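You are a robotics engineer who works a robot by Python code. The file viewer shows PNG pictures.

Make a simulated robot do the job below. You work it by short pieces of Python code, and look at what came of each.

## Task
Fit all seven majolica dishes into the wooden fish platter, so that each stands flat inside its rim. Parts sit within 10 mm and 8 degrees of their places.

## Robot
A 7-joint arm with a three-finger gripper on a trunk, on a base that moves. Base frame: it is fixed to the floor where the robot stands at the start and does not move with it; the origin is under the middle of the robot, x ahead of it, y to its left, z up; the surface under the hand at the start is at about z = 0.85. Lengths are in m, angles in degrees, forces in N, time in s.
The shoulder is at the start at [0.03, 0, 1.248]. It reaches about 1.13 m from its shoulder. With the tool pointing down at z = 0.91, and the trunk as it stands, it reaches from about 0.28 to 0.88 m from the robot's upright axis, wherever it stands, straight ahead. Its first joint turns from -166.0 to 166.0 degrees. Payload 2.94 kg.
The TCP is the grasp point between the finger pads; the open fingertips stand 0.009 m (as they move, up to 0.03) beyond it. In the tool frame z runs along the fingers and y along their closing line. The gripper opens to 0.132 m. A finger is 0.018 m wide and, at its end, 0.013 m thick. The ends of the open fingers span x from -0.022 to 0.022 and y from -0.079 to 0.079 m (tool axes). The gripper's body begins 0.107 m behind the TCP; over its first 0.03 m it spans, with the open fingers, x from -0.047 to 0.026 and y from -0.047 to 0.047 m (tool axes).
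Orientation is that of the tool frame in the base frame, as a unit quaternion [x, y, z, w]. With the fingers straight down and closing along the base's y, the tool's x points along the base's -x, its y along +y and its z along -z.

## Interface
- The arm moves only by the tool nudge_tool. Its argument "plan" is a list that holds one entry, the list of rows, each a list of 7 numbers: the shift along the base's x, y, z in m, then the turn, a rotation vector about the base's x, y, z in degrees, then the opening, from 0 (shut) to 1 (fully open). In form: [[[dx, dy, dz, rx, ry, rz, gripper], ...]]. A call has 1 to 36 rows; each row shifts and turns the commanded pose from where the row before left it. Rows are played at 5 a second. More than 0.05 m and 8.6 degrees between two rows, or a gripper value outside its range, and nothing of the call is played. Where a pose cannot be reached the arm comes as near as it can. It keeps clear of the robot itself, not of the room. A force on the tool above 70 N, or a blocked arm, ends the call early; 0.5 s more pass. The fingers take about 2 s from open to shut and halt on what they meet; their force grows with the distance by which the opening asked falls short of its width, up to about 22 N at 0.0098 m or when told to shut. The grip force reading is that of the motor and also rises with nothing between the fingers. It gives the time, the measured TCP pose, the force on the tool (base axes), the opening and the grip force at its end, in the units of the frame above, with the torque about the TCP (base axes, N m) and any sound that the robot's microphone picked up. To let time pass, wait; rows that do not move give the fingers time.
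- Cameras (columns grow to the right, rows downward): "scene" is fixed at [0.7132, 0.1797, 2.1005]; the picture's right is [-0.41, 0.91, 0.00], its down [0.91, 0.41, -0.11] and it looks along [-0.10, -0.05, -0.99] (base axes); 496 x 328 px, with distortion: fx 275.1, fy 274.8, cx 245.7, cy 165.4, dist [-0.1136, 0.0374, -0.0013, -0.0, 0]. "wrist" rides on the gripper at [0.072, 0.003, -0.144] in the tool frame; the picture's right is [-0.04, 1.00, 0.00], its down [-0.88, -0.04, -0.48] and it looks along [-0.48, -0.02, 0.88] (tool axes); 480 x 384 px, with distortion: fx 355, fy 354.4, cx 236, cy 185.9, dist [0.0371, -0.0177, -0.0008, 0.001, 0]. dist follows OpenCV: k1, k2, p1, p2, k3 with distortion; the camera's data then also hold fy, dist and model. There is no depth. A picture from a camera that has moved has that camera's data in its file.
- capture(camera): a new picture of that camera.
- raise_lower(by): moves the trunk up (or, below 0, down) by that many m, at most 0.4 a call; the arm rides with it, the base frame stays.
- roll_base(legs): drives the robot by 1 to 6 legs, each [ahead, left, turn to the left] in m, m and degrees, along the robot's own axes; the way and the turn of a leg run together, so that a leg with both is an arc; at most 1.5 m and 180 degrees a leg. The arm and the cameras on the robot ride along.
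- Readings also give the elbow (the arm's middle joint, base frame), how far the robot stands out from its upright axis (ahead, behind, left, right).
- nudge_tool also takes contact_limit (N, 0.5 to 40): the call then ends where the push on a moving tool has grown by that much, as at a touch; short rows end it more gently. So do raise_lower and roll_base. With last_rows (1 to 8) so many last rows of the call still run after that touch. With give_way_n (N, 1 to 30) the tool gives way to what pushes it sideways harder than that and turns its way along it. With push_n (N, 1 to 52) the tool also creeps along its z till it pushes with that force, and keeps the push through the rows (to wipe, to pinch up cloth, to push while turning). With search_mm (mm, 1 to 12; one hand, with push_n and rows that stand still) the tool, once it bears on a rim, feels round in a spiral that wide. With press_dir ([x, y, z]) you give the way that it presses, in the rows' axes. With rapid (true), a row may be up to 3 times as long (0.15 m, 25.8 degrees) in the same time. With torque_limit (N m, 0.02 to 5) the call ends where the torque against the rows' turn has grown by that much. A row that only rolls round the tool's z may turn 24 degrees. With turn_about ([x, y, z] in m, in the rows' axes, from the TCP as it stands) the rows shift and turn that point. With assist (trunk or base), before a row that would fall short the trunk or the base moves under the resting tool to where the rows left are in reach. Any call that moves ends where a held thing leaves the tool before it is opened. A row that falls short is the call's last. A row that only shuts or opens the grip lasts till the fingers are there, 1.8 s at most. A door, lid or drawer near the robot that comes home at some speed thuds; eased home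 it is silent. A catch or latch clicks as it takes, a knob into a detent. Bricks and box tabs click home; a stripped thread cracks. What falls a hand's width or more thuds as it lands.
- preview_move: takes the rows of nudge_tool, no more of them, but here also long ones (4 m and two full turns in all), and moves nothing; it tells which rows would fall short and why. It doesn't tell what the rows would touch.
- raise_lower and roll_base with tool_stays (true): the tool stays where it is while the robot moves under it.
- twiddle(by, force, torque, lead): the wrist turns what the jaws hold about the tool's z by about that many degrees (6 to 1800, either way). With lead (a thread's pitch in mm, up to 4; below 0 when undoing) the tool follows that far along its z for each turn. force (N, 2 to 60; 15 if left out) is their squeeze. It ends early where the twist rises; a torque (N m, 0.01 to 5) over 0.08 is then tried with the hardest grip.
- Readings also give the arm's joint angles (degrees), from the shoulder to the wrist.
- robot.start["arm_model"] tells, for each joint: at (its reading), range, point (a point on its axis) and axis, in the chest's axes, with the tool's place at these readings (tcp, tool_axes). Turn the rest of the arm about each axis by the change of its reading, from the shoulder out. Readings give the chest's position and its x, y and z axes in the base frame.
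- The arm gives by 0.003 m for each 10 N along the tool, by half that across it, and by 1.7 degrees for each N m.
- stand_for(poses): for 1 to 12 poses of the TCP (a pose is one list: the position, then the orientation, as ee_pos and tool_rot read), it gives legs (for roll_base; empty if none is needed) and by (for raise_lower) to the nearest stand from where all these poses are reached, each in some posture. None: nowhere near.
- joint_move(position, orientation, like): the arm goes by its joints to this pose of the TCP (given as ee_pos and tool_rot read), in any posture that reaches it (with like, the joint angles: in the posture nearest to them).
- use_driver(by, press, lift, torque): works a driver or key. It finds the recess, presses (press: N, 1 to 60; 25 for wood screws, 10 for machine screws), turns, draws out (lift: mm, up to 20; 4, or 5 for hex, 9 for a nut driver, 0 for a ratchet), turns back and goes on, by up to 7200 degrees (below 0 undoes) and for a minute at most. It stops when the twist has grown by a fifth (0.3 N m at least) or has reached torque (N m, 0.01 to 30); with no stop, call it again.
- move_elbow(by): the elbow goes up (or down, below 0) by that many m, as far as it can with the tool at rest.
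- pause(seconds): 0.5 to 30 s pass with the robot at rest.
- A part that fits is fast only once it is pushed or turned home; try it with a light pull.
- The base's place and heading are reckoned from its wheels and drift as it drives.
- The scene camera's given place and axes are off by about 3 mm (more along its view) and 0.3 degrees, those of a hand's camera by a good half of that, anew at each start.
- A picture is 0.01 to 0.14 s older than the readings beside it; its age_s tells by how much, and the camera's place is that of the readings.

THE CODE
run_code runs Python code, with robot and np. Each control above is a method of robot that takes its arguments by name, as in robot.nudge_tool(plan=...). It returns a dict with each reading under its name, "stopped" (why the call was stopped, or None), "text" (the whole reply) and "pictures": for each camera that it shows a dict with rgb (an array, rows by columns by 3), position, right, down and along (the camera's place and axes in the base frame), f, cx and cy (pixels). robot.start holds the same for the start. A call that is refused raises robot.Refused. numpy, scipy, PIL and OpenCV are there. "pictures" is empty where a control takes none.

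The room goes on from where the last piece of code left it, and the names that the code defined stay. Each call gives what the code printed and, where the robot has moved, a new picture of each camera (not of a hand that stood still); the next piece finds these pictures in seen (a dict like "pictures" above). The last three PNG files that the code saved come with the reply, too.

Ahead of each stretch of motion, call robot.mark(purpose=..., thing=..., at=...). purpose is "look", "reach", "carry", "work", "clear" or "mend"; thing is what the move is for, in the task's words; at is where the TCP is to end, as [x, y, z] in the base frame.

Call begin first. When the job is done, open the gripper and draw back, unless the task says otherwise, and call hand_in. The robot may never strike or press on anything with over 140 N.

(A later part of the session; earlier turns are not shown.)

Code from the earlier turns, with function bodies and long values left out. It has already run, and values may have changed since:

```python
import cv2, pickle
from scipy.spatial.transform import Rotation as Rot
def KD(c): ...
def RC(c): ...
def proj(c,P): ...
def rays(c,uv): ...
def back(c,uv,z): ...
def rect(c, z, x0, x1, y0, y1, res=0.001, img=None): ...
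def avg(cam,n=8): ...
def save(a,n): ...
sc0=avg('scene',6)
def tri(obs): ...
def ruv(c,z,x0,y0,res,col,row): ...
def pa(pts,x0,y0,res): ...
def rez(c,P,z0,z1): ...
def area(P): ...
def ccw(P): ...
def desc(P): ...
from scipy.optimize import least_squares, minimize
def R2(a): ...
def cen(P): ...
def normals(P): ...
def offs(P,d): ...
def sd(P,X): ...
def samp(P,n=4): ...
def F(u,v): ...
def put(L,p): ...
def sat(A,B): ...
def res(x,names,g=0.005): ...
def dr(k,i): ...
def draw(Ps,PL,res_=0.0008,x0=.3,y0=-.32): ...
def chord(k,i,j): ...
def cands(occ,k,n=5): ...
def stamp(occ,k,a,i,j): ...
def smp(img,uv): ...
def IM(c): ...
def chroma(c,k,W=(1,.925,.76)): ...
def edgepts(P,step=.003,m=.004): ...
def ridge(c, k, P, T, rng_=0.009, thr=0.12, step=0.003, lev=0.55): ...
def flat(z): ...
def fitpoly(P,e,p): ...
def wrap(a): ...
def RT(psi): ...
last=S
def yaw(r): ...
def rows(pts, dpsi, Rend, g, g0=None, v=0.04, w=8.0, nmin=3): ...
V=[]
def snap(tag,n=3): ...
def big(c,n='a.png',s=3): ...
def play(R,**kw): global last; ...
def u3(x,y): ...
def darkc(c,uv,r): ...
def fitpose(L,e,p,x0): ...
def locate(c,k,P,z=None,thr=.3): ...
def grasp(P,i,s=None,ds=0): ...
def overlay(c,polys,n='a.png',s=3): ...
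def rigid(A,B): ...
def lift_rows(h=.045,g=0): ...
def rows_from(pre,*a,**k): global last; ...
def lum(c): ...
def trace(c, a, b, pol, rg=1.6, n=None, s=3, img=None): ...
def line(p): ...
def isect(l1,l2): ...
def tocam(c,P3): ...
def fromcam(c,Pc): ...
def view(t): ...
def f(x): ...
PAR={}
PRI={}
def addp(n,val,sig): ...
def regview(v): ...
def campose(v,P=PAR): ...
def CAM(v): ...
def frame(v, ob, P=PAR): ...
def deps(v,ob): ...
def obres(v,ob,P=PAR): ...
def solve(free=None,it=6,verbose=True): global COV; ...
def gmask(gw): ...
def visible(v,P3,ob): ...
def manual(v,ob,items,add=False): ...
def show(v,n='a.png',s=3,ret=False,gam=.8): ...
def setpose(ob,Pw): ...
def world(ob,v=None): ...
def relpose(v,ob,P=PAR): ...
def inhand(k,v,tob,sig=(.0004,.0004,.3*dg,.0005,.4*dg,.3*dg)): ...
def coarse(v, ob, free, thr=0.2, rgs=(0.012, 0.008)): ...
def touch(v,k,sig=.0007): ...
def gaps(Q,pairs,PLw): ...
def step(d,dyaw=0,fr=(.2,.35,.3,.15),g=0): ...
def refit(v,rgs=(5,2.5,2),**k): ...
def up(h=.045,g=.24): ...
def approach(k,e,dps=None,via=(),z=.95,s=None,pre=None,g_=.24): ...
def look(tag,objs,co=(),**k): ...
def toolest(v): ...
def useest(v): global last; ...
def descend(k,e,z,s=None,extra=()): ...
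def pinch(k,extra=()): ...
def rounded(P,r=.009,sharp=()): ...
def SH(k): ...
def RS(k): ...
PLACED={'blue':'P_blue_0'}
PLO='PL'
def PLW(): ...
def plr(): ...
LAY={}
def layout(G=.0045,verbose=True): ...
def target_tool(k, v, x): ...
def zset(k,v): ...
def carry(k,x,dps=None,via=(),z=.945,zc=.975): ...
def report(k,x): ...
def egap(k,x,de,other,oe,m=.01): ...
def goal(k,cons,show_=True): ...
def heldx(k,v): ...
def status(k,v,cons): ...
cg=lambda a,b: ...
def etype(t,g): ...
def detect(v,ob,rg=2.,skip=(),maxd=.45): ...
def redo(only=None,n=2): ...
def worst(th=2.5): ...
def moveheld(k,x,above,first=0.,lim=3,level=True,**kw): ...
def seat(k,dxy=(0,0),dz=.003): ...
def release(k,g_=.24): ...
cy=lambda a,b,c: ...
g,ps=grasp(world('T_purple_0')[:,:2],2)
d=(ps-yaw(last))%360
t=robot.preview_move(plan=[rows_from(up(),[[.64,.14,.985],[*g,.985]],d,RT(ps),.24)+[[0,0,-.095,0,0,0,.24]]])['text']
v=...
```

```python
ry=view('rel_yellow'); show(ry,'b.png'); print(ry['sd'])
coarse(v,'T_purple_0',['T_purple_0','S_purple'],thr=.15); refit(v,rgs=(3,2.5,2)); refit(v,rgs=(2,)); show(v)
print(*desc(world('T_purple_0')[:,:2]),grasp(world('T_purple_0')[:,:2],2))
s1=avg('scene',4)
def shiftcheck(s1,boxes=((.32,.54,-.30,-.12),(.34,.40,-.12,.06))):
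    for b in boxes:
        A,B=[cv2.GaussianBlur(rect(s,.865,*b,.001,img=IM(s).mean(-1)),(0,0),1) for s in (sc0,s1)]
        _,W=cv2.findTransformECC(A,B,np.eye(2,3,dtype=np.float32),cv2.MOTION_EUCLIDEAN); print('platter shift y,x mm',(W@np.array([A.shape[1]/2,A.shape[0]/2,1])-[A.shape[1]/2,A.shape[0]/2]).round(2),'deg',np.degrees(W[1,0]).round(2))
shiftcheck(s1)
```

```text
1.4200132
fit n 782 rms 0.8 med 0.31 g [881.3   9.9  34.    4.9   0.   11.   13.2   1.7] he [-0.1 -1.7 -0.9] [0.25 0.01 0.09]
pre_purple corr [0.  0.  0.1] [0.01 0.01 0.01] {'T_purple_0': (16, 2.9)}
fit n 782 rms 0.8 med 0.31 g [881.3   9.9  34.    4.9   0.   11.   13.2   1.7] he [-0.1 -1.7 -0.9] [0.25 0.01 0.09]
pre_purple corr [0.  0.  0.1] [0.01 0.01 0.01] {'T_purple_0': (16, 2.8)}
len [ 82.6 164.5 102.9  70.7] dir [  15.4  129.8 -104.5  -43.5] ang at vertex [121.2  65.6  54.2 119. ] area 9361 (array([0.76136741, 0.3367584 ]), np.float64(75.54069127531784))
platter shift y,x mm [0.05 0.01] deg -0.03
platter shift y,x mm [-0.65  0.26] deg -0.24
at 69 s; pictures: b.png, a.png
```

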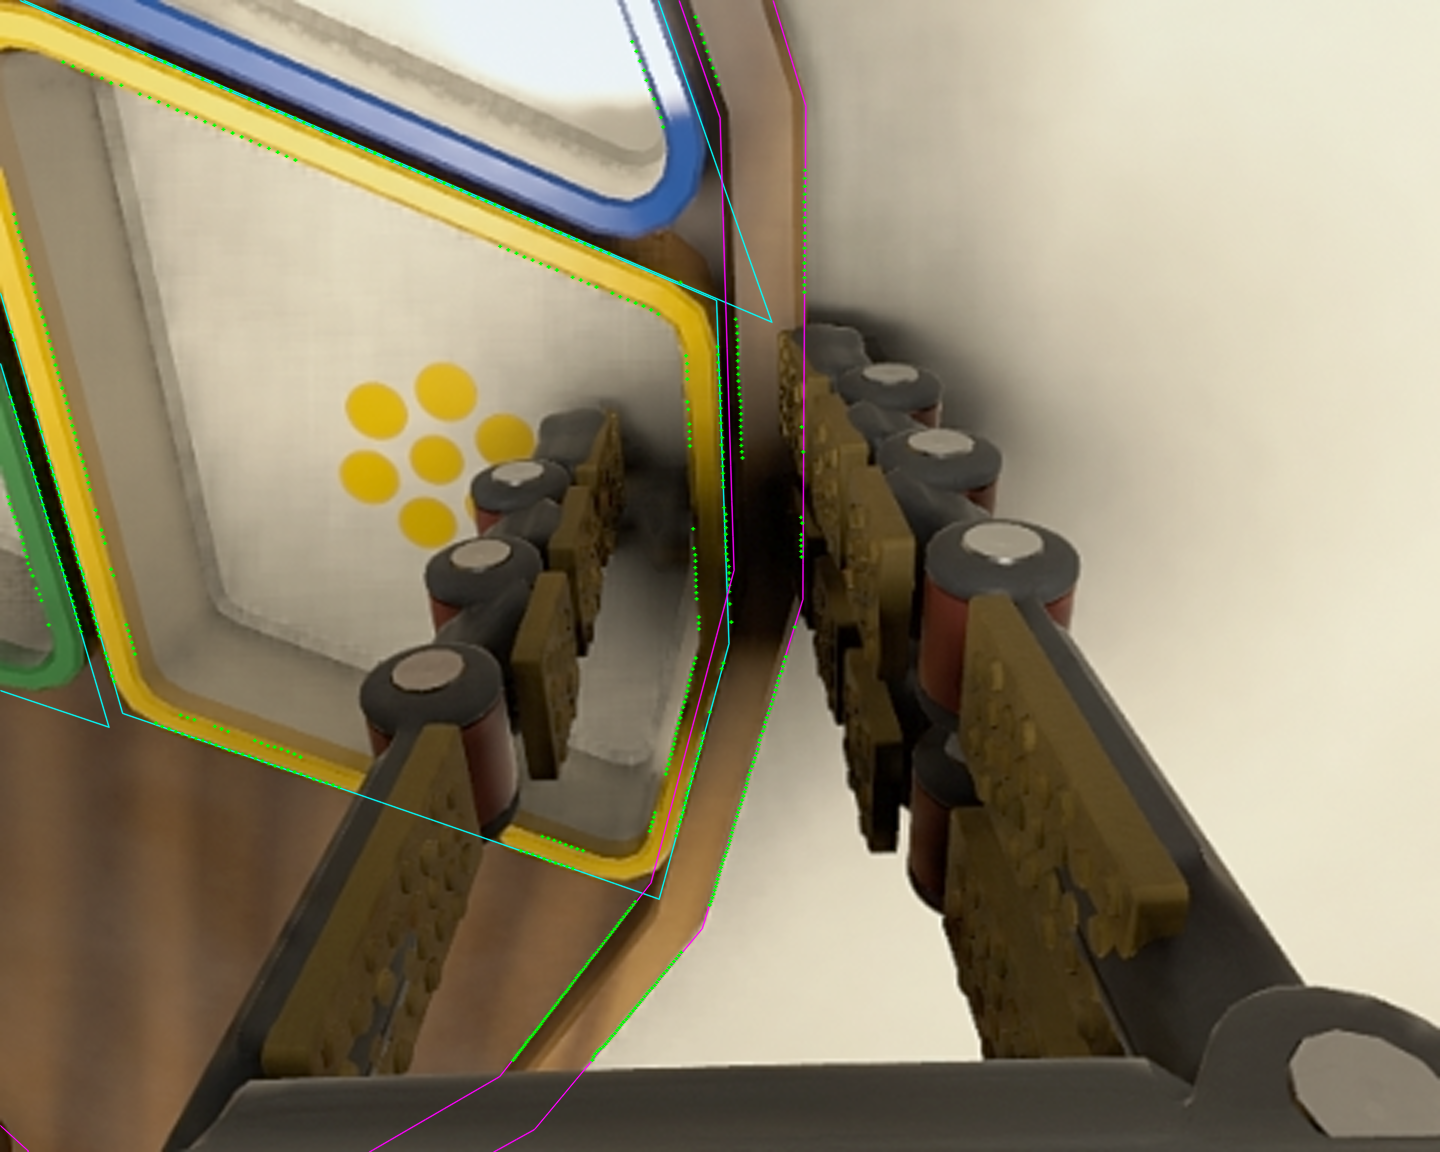

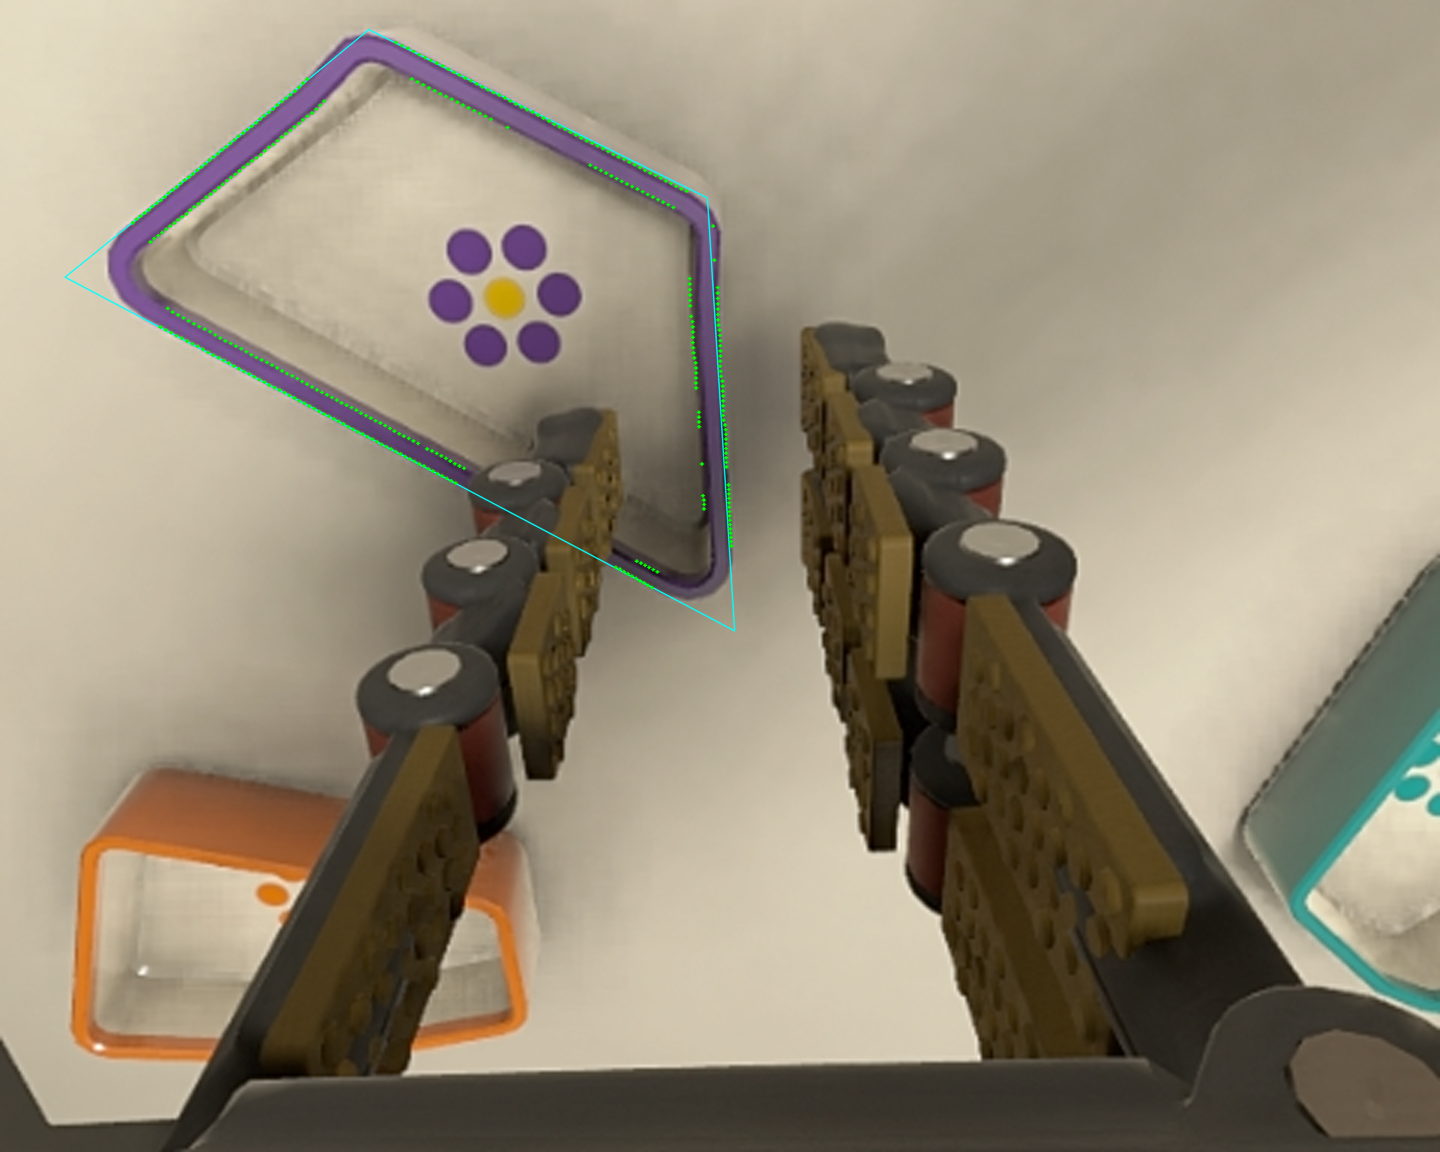

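```python
def initfrom(v,u,dp=(0,0,0)):
    p,R=campose(u); p=p+dp
    def f(x): PAR[v['id']][:]=x; q,Q=campose(v); return np.r_[q-p,Rot.from_matrix(Q@R.T).as_rotvec()]*1000
    PAR[v['id']][:]=least_squares(f,np.zeros(6),x_scale=.001).x
ry['obs']={}; solve(it=4); initfrom(ry,view('set_yellow'),(0,0,.0012)); PAR['P_yellow_0'][:]=heldx('yellow',view('set_yellow')); refit(ry,rgs=(1.8,1.8)); print(report('yellow',PAR['P_yellow_0']))
def release(k,g_=.24):
    u=V[-1]; x=heldx(k,u); p=last['ee_pos']; robot.mark(purpose='clear',thing=k+' majolica dish',at=[float(p[0]),float(p[1]),.95])
    play([[0,0,0,0,0,0,g_]]); ob='P_'+k+'_0'; setpose(ob,put(SH(k),x)); PLACED[k]=ob
    v=snap('rel_'+k); regview(v); v['objs']=list(PLACED.values())+[PLO]; initfrom(v,u); refit(v,rgs=(2.2,2,1.8)); show(v); print(k,PAR[ob].round(4),report(k,PAR[ob])); return v
P=world('T_purple_0')[:,:2]; print(np.linalg.norm(grasp(P,2)[0]-P[2]))
if descend('purple',2,.893,s=.068): pinch('purple')
```

```text
fit n 742 rms 0.79 med 0.31 g [881.1   9.9  34.    4.9  -0.   11.   13.2   1.7] he [ 0.  -1.3 -0.8] [0.18 0.02 0.1 ]
fit n 784 rms 0.79 med 0.29 g [881.3   9.9  34.    5.   -0.   11.   13.2   1.7] he [-0.1 -1.4 -0.7] [0.21 0.02 0.1 ]
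rel_yellow corr [-0.7 -0.4 -1.1] [ 0.01 -0.04 -0.09] {'P_blue_0': (6, 0.7), 'P_green_0': (4, 1.1), 'P_yellow_0': (20, 2.8), 'PL': (12, 2.1)}
{'rim': 1.1, 'blue': 1.7, 'green': 2.9}
0.07843511219945108
9 rows; None {'time': 73.2, 'ee_pos': [0.764, 0.3462, 0.8917], 'tool_rot': [-0.61, 0.792, -0.001, -0.002], 'ft_force': [0.4, -0.7, -0.3], 'wrist_torque': [0.01, -0.01, 0.03], 'grip_width': 0.032, 'grasp_force': 0.1, 'joint angles': [-25.3, 65.3, 12.6, 43.6, -0.2, 58.3, -49.7]} yaw 75.21
["joints allow a turn about the tool's z of: [220.0, -120.0]"]
purple n 123 rms 0.53 shift [ 0.1 -0.3] 0.03 edge res [(16, 0.2), (40, 0.0), (35, 0.1), (32, -0.2)]
fit n 798 rms 0.79 med 0.3 g [881.3   9.9  34.    5.   -0.   11.   13.2   1.7] he [-0.1 -1.4 -0.8] [0.21 0.02 0.1 ]
at_purple corr [-0.2  0.1  0.2] [ 0.02 -0.05  0.07] {'T_purple_0': (14, 0.6)}
offset along/across [ 0.3 -0.3] yaw -0.16 z 0.892
1 rows; None {'time': 74.9, 'ee_pos': [0.7637, 0.3467, 0.8913], 'tool_rot': [-0.613, 0.79, -0.001, -0.004], 'ft_force': [0.3, -0.1, 0.1], 'wrist_torque': [0.01, -0.02, -0.04], 'grip_width': 0.0055, 'grasp_force': 21.0, 'joint angles': [-25.4, 65.4, 12.6, 43.5, -0.2, 58.4, -50.1]} yaw 75.62
['mean force: [-0.02, -0.12, 0.03]', "joints allow a turn about the tool's z of: [220.0, -120.0]"]
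fit n 810 rms 0.78 med 0.3 g [881.3   9.9  34.    5.   -0.   11.   13.2   1.7] he [-0.1 -1.4 -0.8] [0.21 0.02 0.1 ]
grip_purple corr [-0.  -0.  -0.3] [-0.01 -0.02 -0.01] {'T_purple_1': (12, 0.7)}
moved by grip [0.00059254 0.00039091 0.02020176]
at 75 s; pictures: scene, wrist, a.png
```

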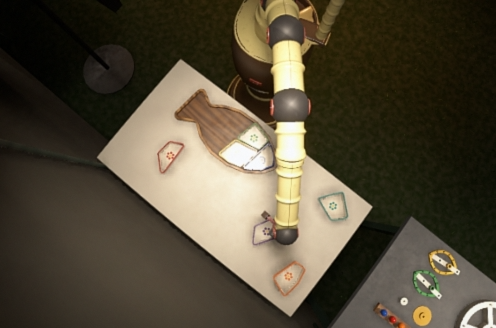

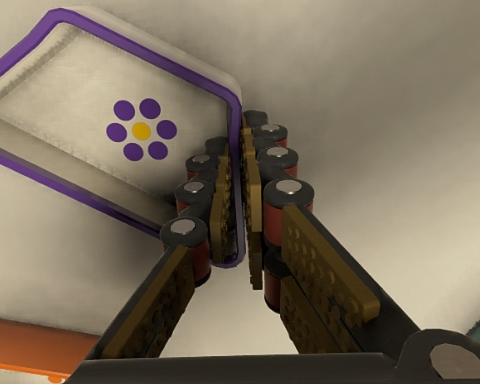

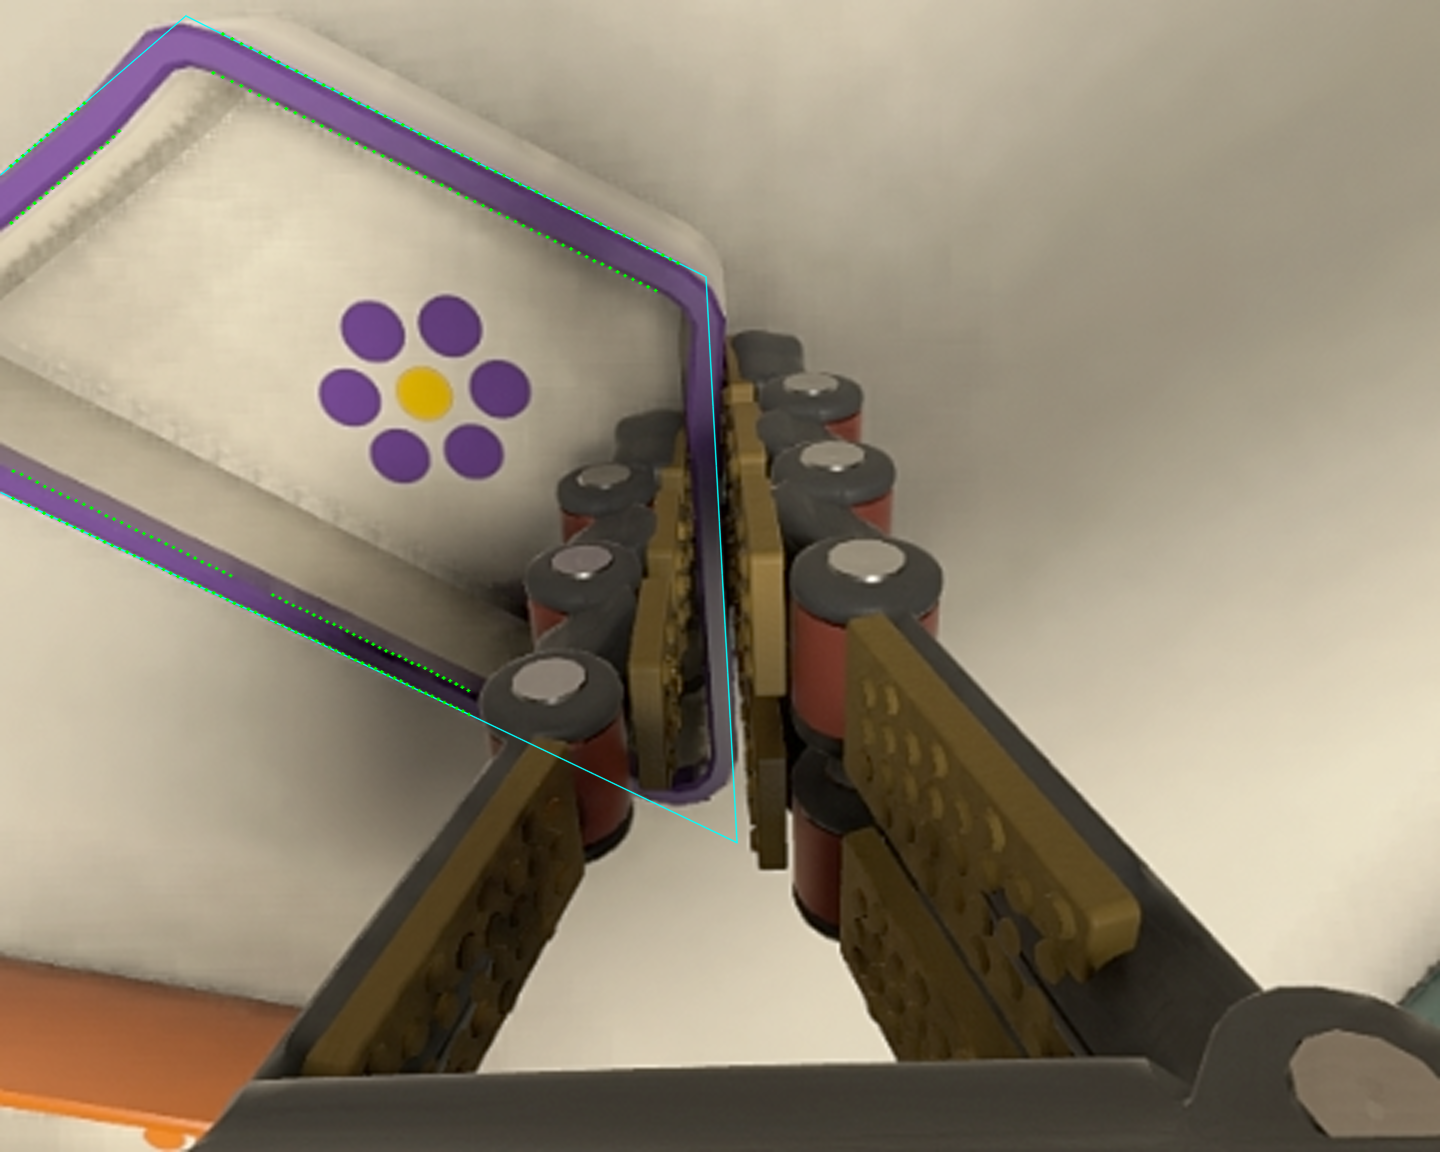

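```python
cp_=lambda a:[(0,'PL',13,a),(1,'PL',14,a),(2,'PL',0,a)]
xg=goal('purple',cp_(1.5)); LAY['purple']=xg
x1=xg+np.r_[.055*np.cos(np.radians(80)),.055*np.sin(np.radians(80)),0]
carry('purple',x1,z=.935,via=[[.735,.28,.975],[.57,-.04,.97]])
v=look('pre_place_purple',['H_purple','PL']); status('purple',v,cp_(0)); goal('purple',cp_(1.5))
```

```text
goal [ 0.429  -0.2039  3.6473] [[1.8, 1.5], [1.8, 1.5], [1.2, 2.0]] {'rim': 1.3}
25 rows; None {'time': 81.1, 'ee_pos': [0.4911, -0.1445, 0.9364], 'tool_rot': [0.615, 0.788, -0.002, 0.0], 'ft_force': [-0.3, 0.4, -2.0], 'wrist_torque': [0.02, -0.12, -0.01], 'grip_width': 0.0055, 'grasp_force': 21.4, 'joint angles': [17.4, 15.3, 38.3, 101.0, -0.2, 25.4, 58.7]} yaw -75.94
["joints allow a turn about the tool's z of: [110.0, -230.0]"]
fit n 842 rms 0.77 med 0.29 g [881.3   9.9  34.1   5.   -0.   11.   13.2   1.7] he [-0.  -1.4 -0.8] [0.22 0.02 0.1 ]
pre_place_purple corr [ 0.1  0.1 -0.1] [-0.02 -0.01 -0.01] {'H_purple': (12, 1.2), 'PL': (14, 0.5)}
now [ 0.4385 -0.1462 -2.6418] [[-32.1, -32.7], [59.5, 58.5], [-21.8, -21.5]] {'rim': -32.6} above seat [34.4 34.4 35.7 35. ] tilt in hand [ 0.46 -0.18]
goal [ 0.429  -0.204   3.6465] [[1.8, 1.5], [1.8, 1.5], [1.3, 2.0]] {'rim': 1.4}
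at 81 s; pictures: scene, wrist, a.png
```

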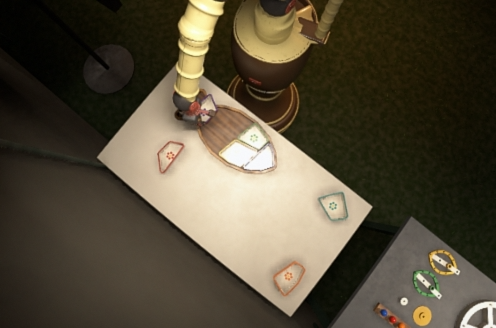

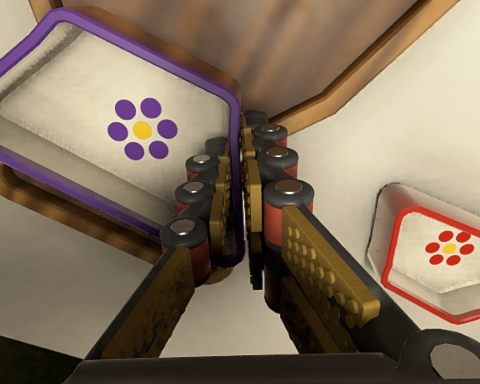

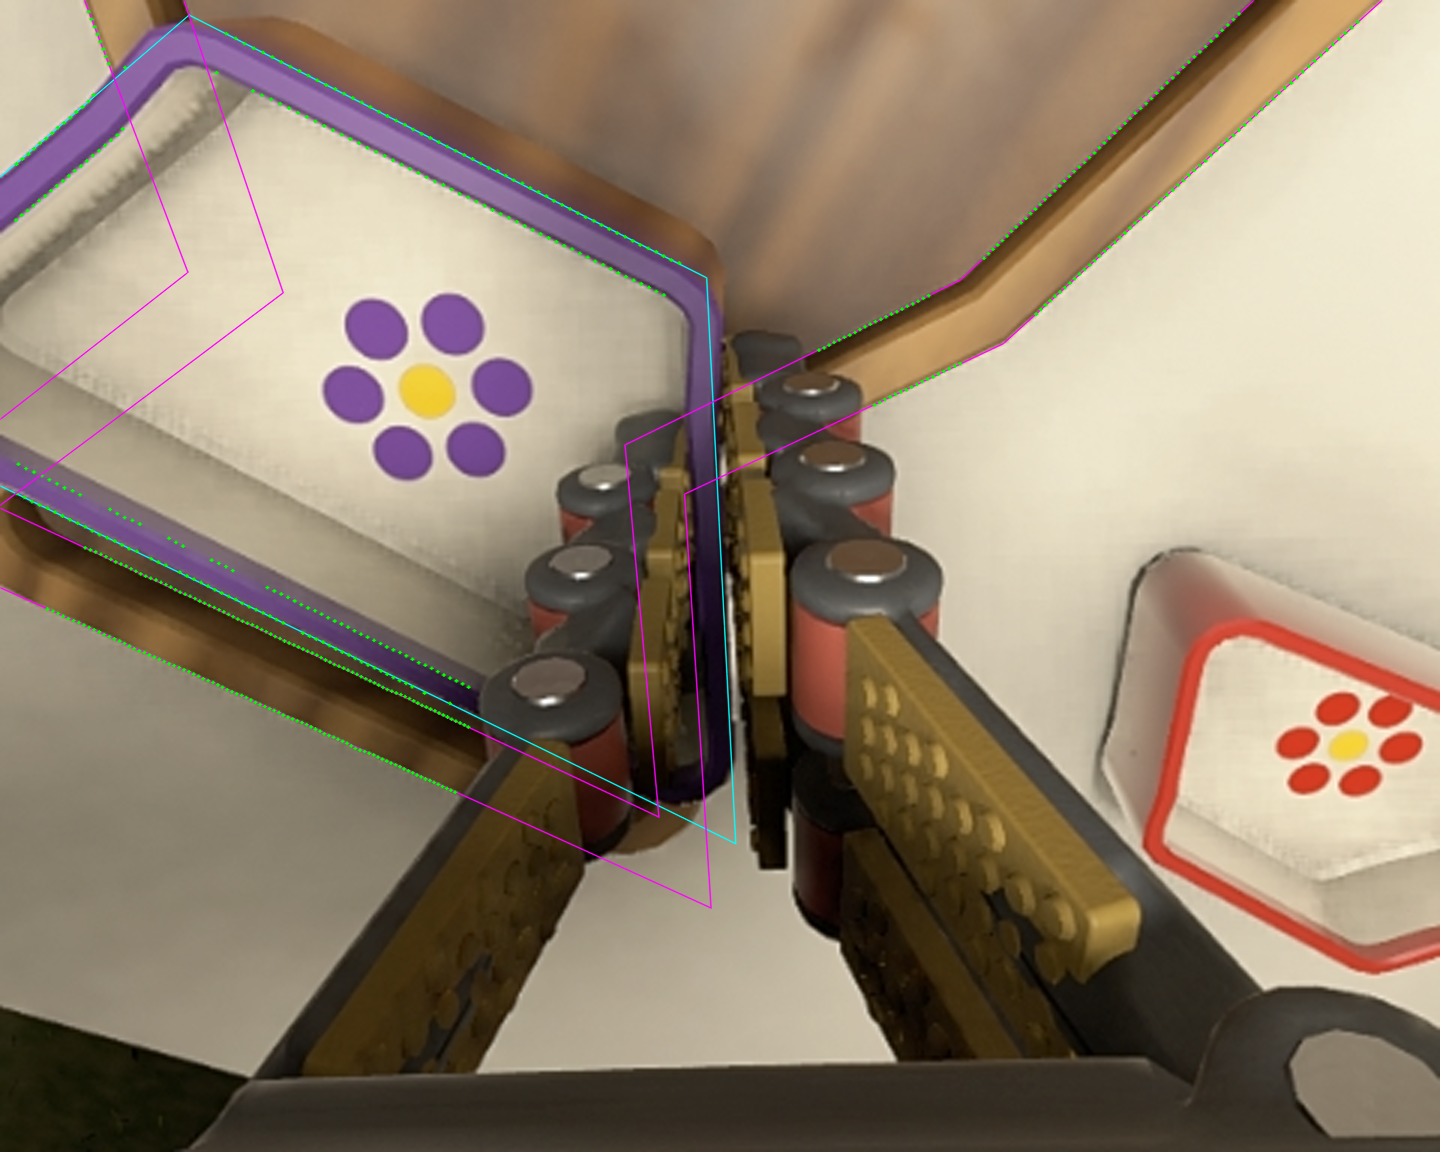

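```python
def moveheld(k,x,above,first=0.,lim=3,level=True,stp=.002,**kw):
    v=V[-1]; R,t,_=frame(v,'H_'+k); p,_,_=toolest(v); Rd=np.eye(3); Rd[:2,:2]=R2(x[2]); dR=Rd@R.T
    if not level: dR=Rot.from_rotvec(Rot.from_matrix(dR).as_rotvec()*[0,0,1]).as_matrix()
    td=np.r_[x[:2],PAR['g'][0]+PAR['g'][1]+above]; d=td+dR@(p-t)-p; rv=Rot.from_matrix(dR).as_rotvec(degrees=True)
    print('move',(d*1000).round(1),rv.round(2))
    if first>0 and -d[2]>first:
        n1=max(2,int(np.ceil(np.hypot(first,np.linalg.norm(d[:2]))/.005))); n2=int(np.ceil((-d[2]-first)/.0048))
        R_=[[d[0]/n1,d[1]/n1,-first/n1,*(rv/n1),0]]*n1+[[0,0,(d[2]+first)/n2,0,0,0,0]]*n2
    else:
        n=max(2,int(np.ceil(np.linalg.norm(d)/stp))); R_=[[*(d/n),*(rv/n),0]]*n
    if lim: kw['contact_limit']=lim
    return play([[float(a) for a in r] for r in R_],**kw)
v['objs'].append('T_red_0'); refit(v,rgs=(2.5,2))
moveheld('purple',goal('purple',cp_(1.6)),.0155,first=.012)
v=look('mid_purple',['H_purple','PL','T_red_0']); status('purple',v,cp_(0))
```

```text
fit n 856 rms 0.78 med 0.3 g [881.4   9.8  34.1   4.9  -0.   11.   13.2   1.7] he [ 0.1 -1.3 -0.7] [0.2  0.05 0.1 ]
pre_place_purple corr [ 0.4 -0.2 -0.6] [-0.09  0.09  0.  ] {'H_purple': (12, 1.1), 'PL': (14, 0.4), 'T_red_0': (14, 1.8)}
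goal [ 0.4291 -0.2037  3.6468] [[1.9, 1.5], [1.8, 1.6], [1.3, 2.1]] {'rim': 1.4}
move [ -9.4 -57.1 -19.2] [0.32 0.24 0.37]
14 rows; None {'time': 84.2, 'ee_pos': [0.482, -0.2028, 0.9171], 'tool_rot': [0.612, 0.79, -0.002, -0.005], 'ft_force': [0.6, 0.0, -2.3], 'wrist_torque': [0.02, -0.11, 0.04], 'grip_width': 0.0055, 'grasp_force': 21.4, 'joint angles': [24.3, 18.7, 38.5, 98.1, 0.2, 25.2, 51.0]} yaw -75.53
["joints allow a turn about the tool's z of: [120.0, -220.0]"]
fit n 886 rms 0.78 med 0.31 g [881.4   9.8  34.1   5.   -0.   11.   13.1   1.7] he [ 0.  -1.4 -0.6] [0.2  0.04 0.11]
mid_purple corr [-0.4  0.2 -0.2] [-0.08  0.05  0.05] {'H_purple': (14, 2.7), 'PL': (8, 0.6), 'T_red_0': (8, 1.4)}
now [ 0.4285 -0.2049 -2.632 ] [[2.0, 2.3], [0.3, 0.6], [2.2, 3.2]] {'rim': 0.3} above seat [15.5 15.6 15.2 15.4] tilt in hand [ 0.61 -0.16]
at 84 s; pictures: scene, wrist, a.png
```

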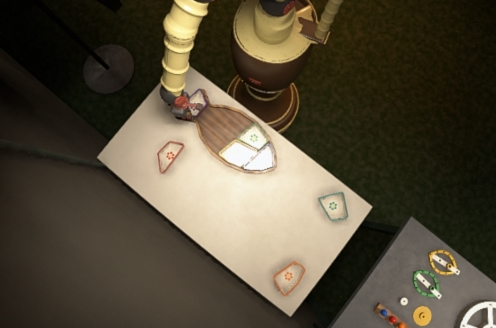

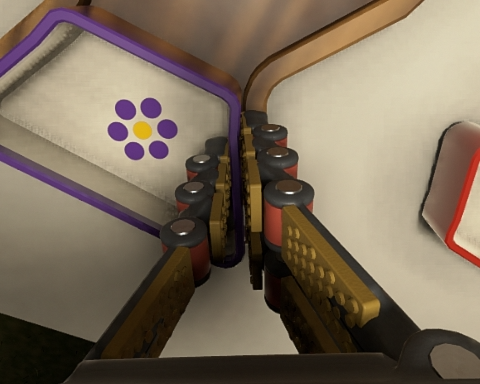

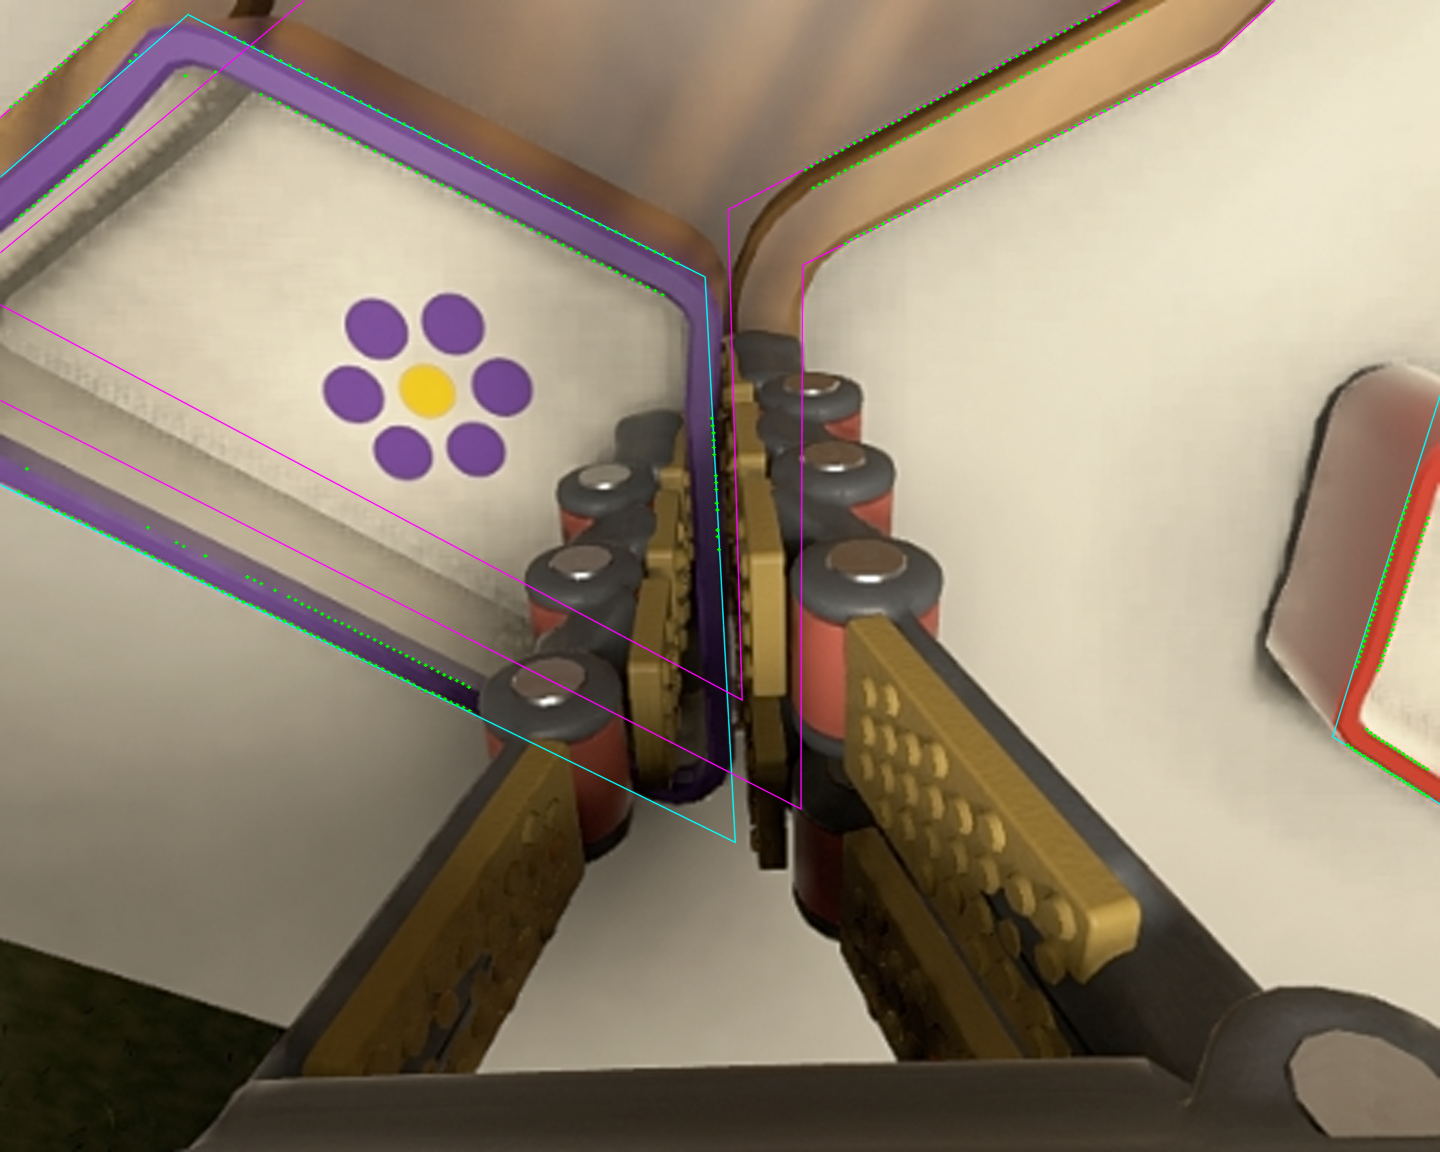

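```python
def lower(k,x,extra=.0025,first=.003,lim=2.3):
    v=V[-1]; R,t,_=frame(v,'H_'+k); p,_,_=toolest(v); x0=heldx(k,v); th=np.radians(wrap(np.degrees(x[2]-x0[2])))
    d=x[:2]+R2(th)@(p[:2]-x0[:2])-p[:2]; h=t[2]-PAR['g'][0]-PAR['g'][1]; print('move',(d*1000).round(1),np.degrees(th).round(2),h.round(4))
    m=h-first-.002; n=int(np.ceil(m/.003)); n3=int(np.ceil((.002+extra)/.0009))
    R_=[[d[0]/2,d[1]/2,-first/2,0,0,np.degrees(th)/2,0]]*2+[[0,0,-m/n,0,0,0,0]]*n+[[0,0,-.0009,0,0,0,0]]*n3
    return play([[float(a) for a in r] for r in R_],contact_limit=lim)
lower('purple',goal('purple',[(0,'PL',13,1.8),(1,'PL',14,1.4),(2,'PL',0,1.9)]))
v=look('set_purple',['H_purple','PL','T_red_0']); status('purple',v,cp_(0))
```

```text
goal [ 0.4292 -0.204   3.6463] [[1.9, 1.8], [1.6, 1.3], [1.6, 2.3]] {'rim': 1.3}
move [0.7 0.6] -0.28 0.0154
12 rows; stopped in row 10: the force on the tool changed by as much as was asked; the commanded pose now lies on the row's line, as far along as the tool got {'time': 86.8, 'ee_pos': [0.4811, -0.2026, 0.9027], 'tool_rot': [0.616, 0.788, -0.001, -0.006], 'ft_force': [0.2, -0.3, -0.6], 'wrist_torque': [0.01, 0.01, 0.0], 'grip_width': 0.0055, 'grasp_force': 21.2, 'joint angles': [24.3, 20.3, 39.1, 97.2, 0.2, 23.9, 51.5]} yaw -76.03
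["joints allow a turn about the tool's z of: [120.0, -220.0]", "stopped in row 10: the force on the tool changed by as much as was asked; the commanded pose now lies on the row's line, as far along as the tool got"]
fit n 912 rms 0.79 med 0.3 g [881.4   9.7  34.1   5.   -0.1  11.   13.1   1.7] he [-0.  -1.4 -0.6] [0.2  0.04 0.12]
set_purple corr [-0.   0.1 -0.6] [-0.04  0.01  0.08] {'H_purple': (12, 1.0), 'PL': (8, 0.6), 'T_red_0': (6, 3.6)}
now [ 0.4284 -0.2047 -2.6399] [[2.0, 1.7], [0.9, 0.1], [2.8, 3.3]] {'rim': 0.2} above seat [ 0.3  0.3 -0.1  0.1] tilt in hand [ 0.56 -0.18]
at 87 s; pictures: scene, wrist, a.png
```

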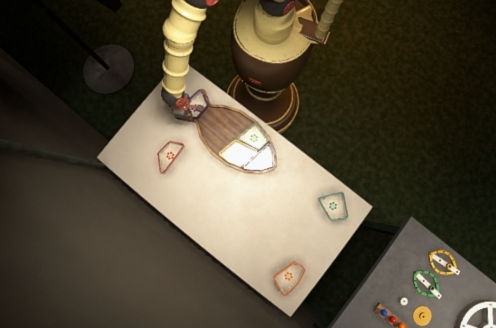

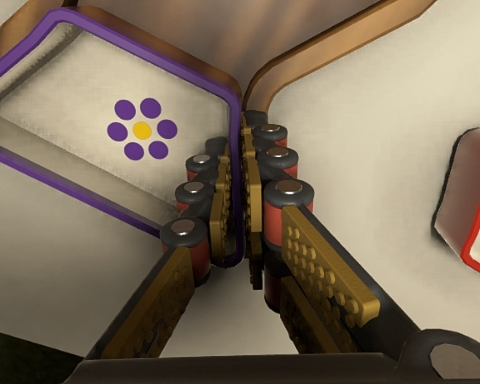

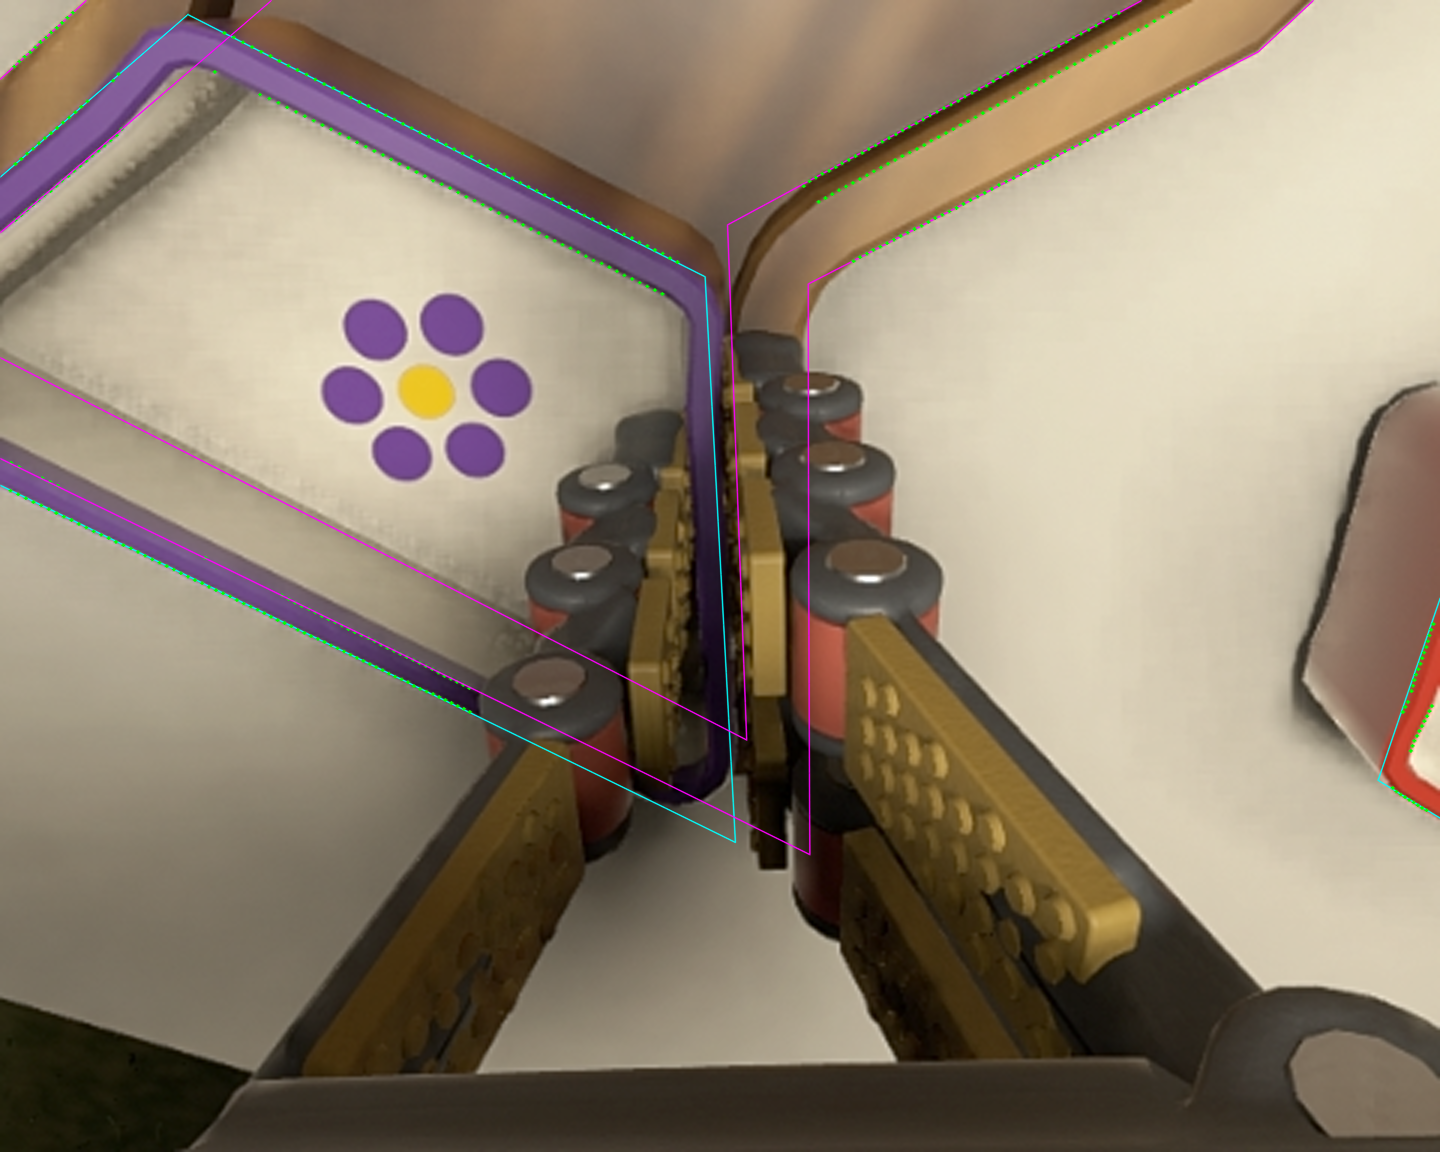

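```python
touch(v,'purple')
v=release('purple')
approach('red',1,via=[[.53,-.2,.965]],z=.95)
v=look('pre_red',['T_red_0'])
print(*desc(world('T_red_0')[:,:2]),grasp(world('T_red_0')[:,:2],1),PAR['T_red_0']-PRI['T_red_0'][0])
```

```text
1 rows; None {'time': 87.9, 'ee_pos': [0.4822, -0.2014, 0.9017], 'tool_rot': [0.616, 0.788, -0.001, -0.006], 'ft_force': [0.2, 0.0, -0.2], 'wrist_torque': [-0.03, -0.02, -0.02], 'grip_width': 0.0322, 'grasp_force': 0.1, 'joint angles': [24.3, 20.3, 39.1, 97.1, 0.2, 24.1, 51.5]} yaw -76.03
['mean force: [-0.16, -0.21, -0.29]', "joints allow a turn about the tool's z of: [120.0, -220.0]"]
fit n 941 rms 0.8 med 0.32 g [881.4   9.8  34.1   5.   -0.1  11.   13.1   1.6] he [-0.  -1.3 -0.6] [0.19 0.04 0.11]
rel_purple corr [-0.  -0.5 -0.9] [ 0.12  0.08 -0.1 ] {'P_purple_0': (16, 1.8), 'PL': (12, 2.7)}
purple [ 0.4294 -0.2039 -2.641 ] {'rim': 1.1}
15 rows; None {'time': 91.4, 'ee_pos': [0.6846, -0.1843, 0.9483], 'tool_rot': [0.102, 0.995, 0.003, -0.001], 'ft_force': [0.1, 1.0, -0.2], 'wrist_torque': [-0.02, -0.02, -0.01], 'grip_width': 0.0322, 'grasp_force': 0.1, 'joint angles': [16.0, 37.3, 26.2, 71.9, 0.6, 44.4, -4.6]} yaw -11.71
["joints allow a turn about the tool's z of: [170.0, -160.0]"]
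fit n 957 rms 0.83 med 0.33 g [881.3   9.9  34.1   5.   -0.1  11.   13.1   1.6] he [ 0.1 -1.3 -0.6] [0.18 0.06 0.1 ]
pre_red corr [-0.3  0.8  1.1] [-0.02 -0.02 -0.04] {'T_red_0': (16, 4.7)}
len [104.2 176.   70.3  74.5] dir [ 34.2 168.  -76.6 -20.9] ang at vertex [124.9  46.2  64.6 124.4] area 8777 (array([ 0.68452836, -0.18476019]), np.float64(-11.96290025725068)) [ 0.00034011 -0.00016444  0.00698898]
at 91 s; pictures: scene, wrist, a.png
```

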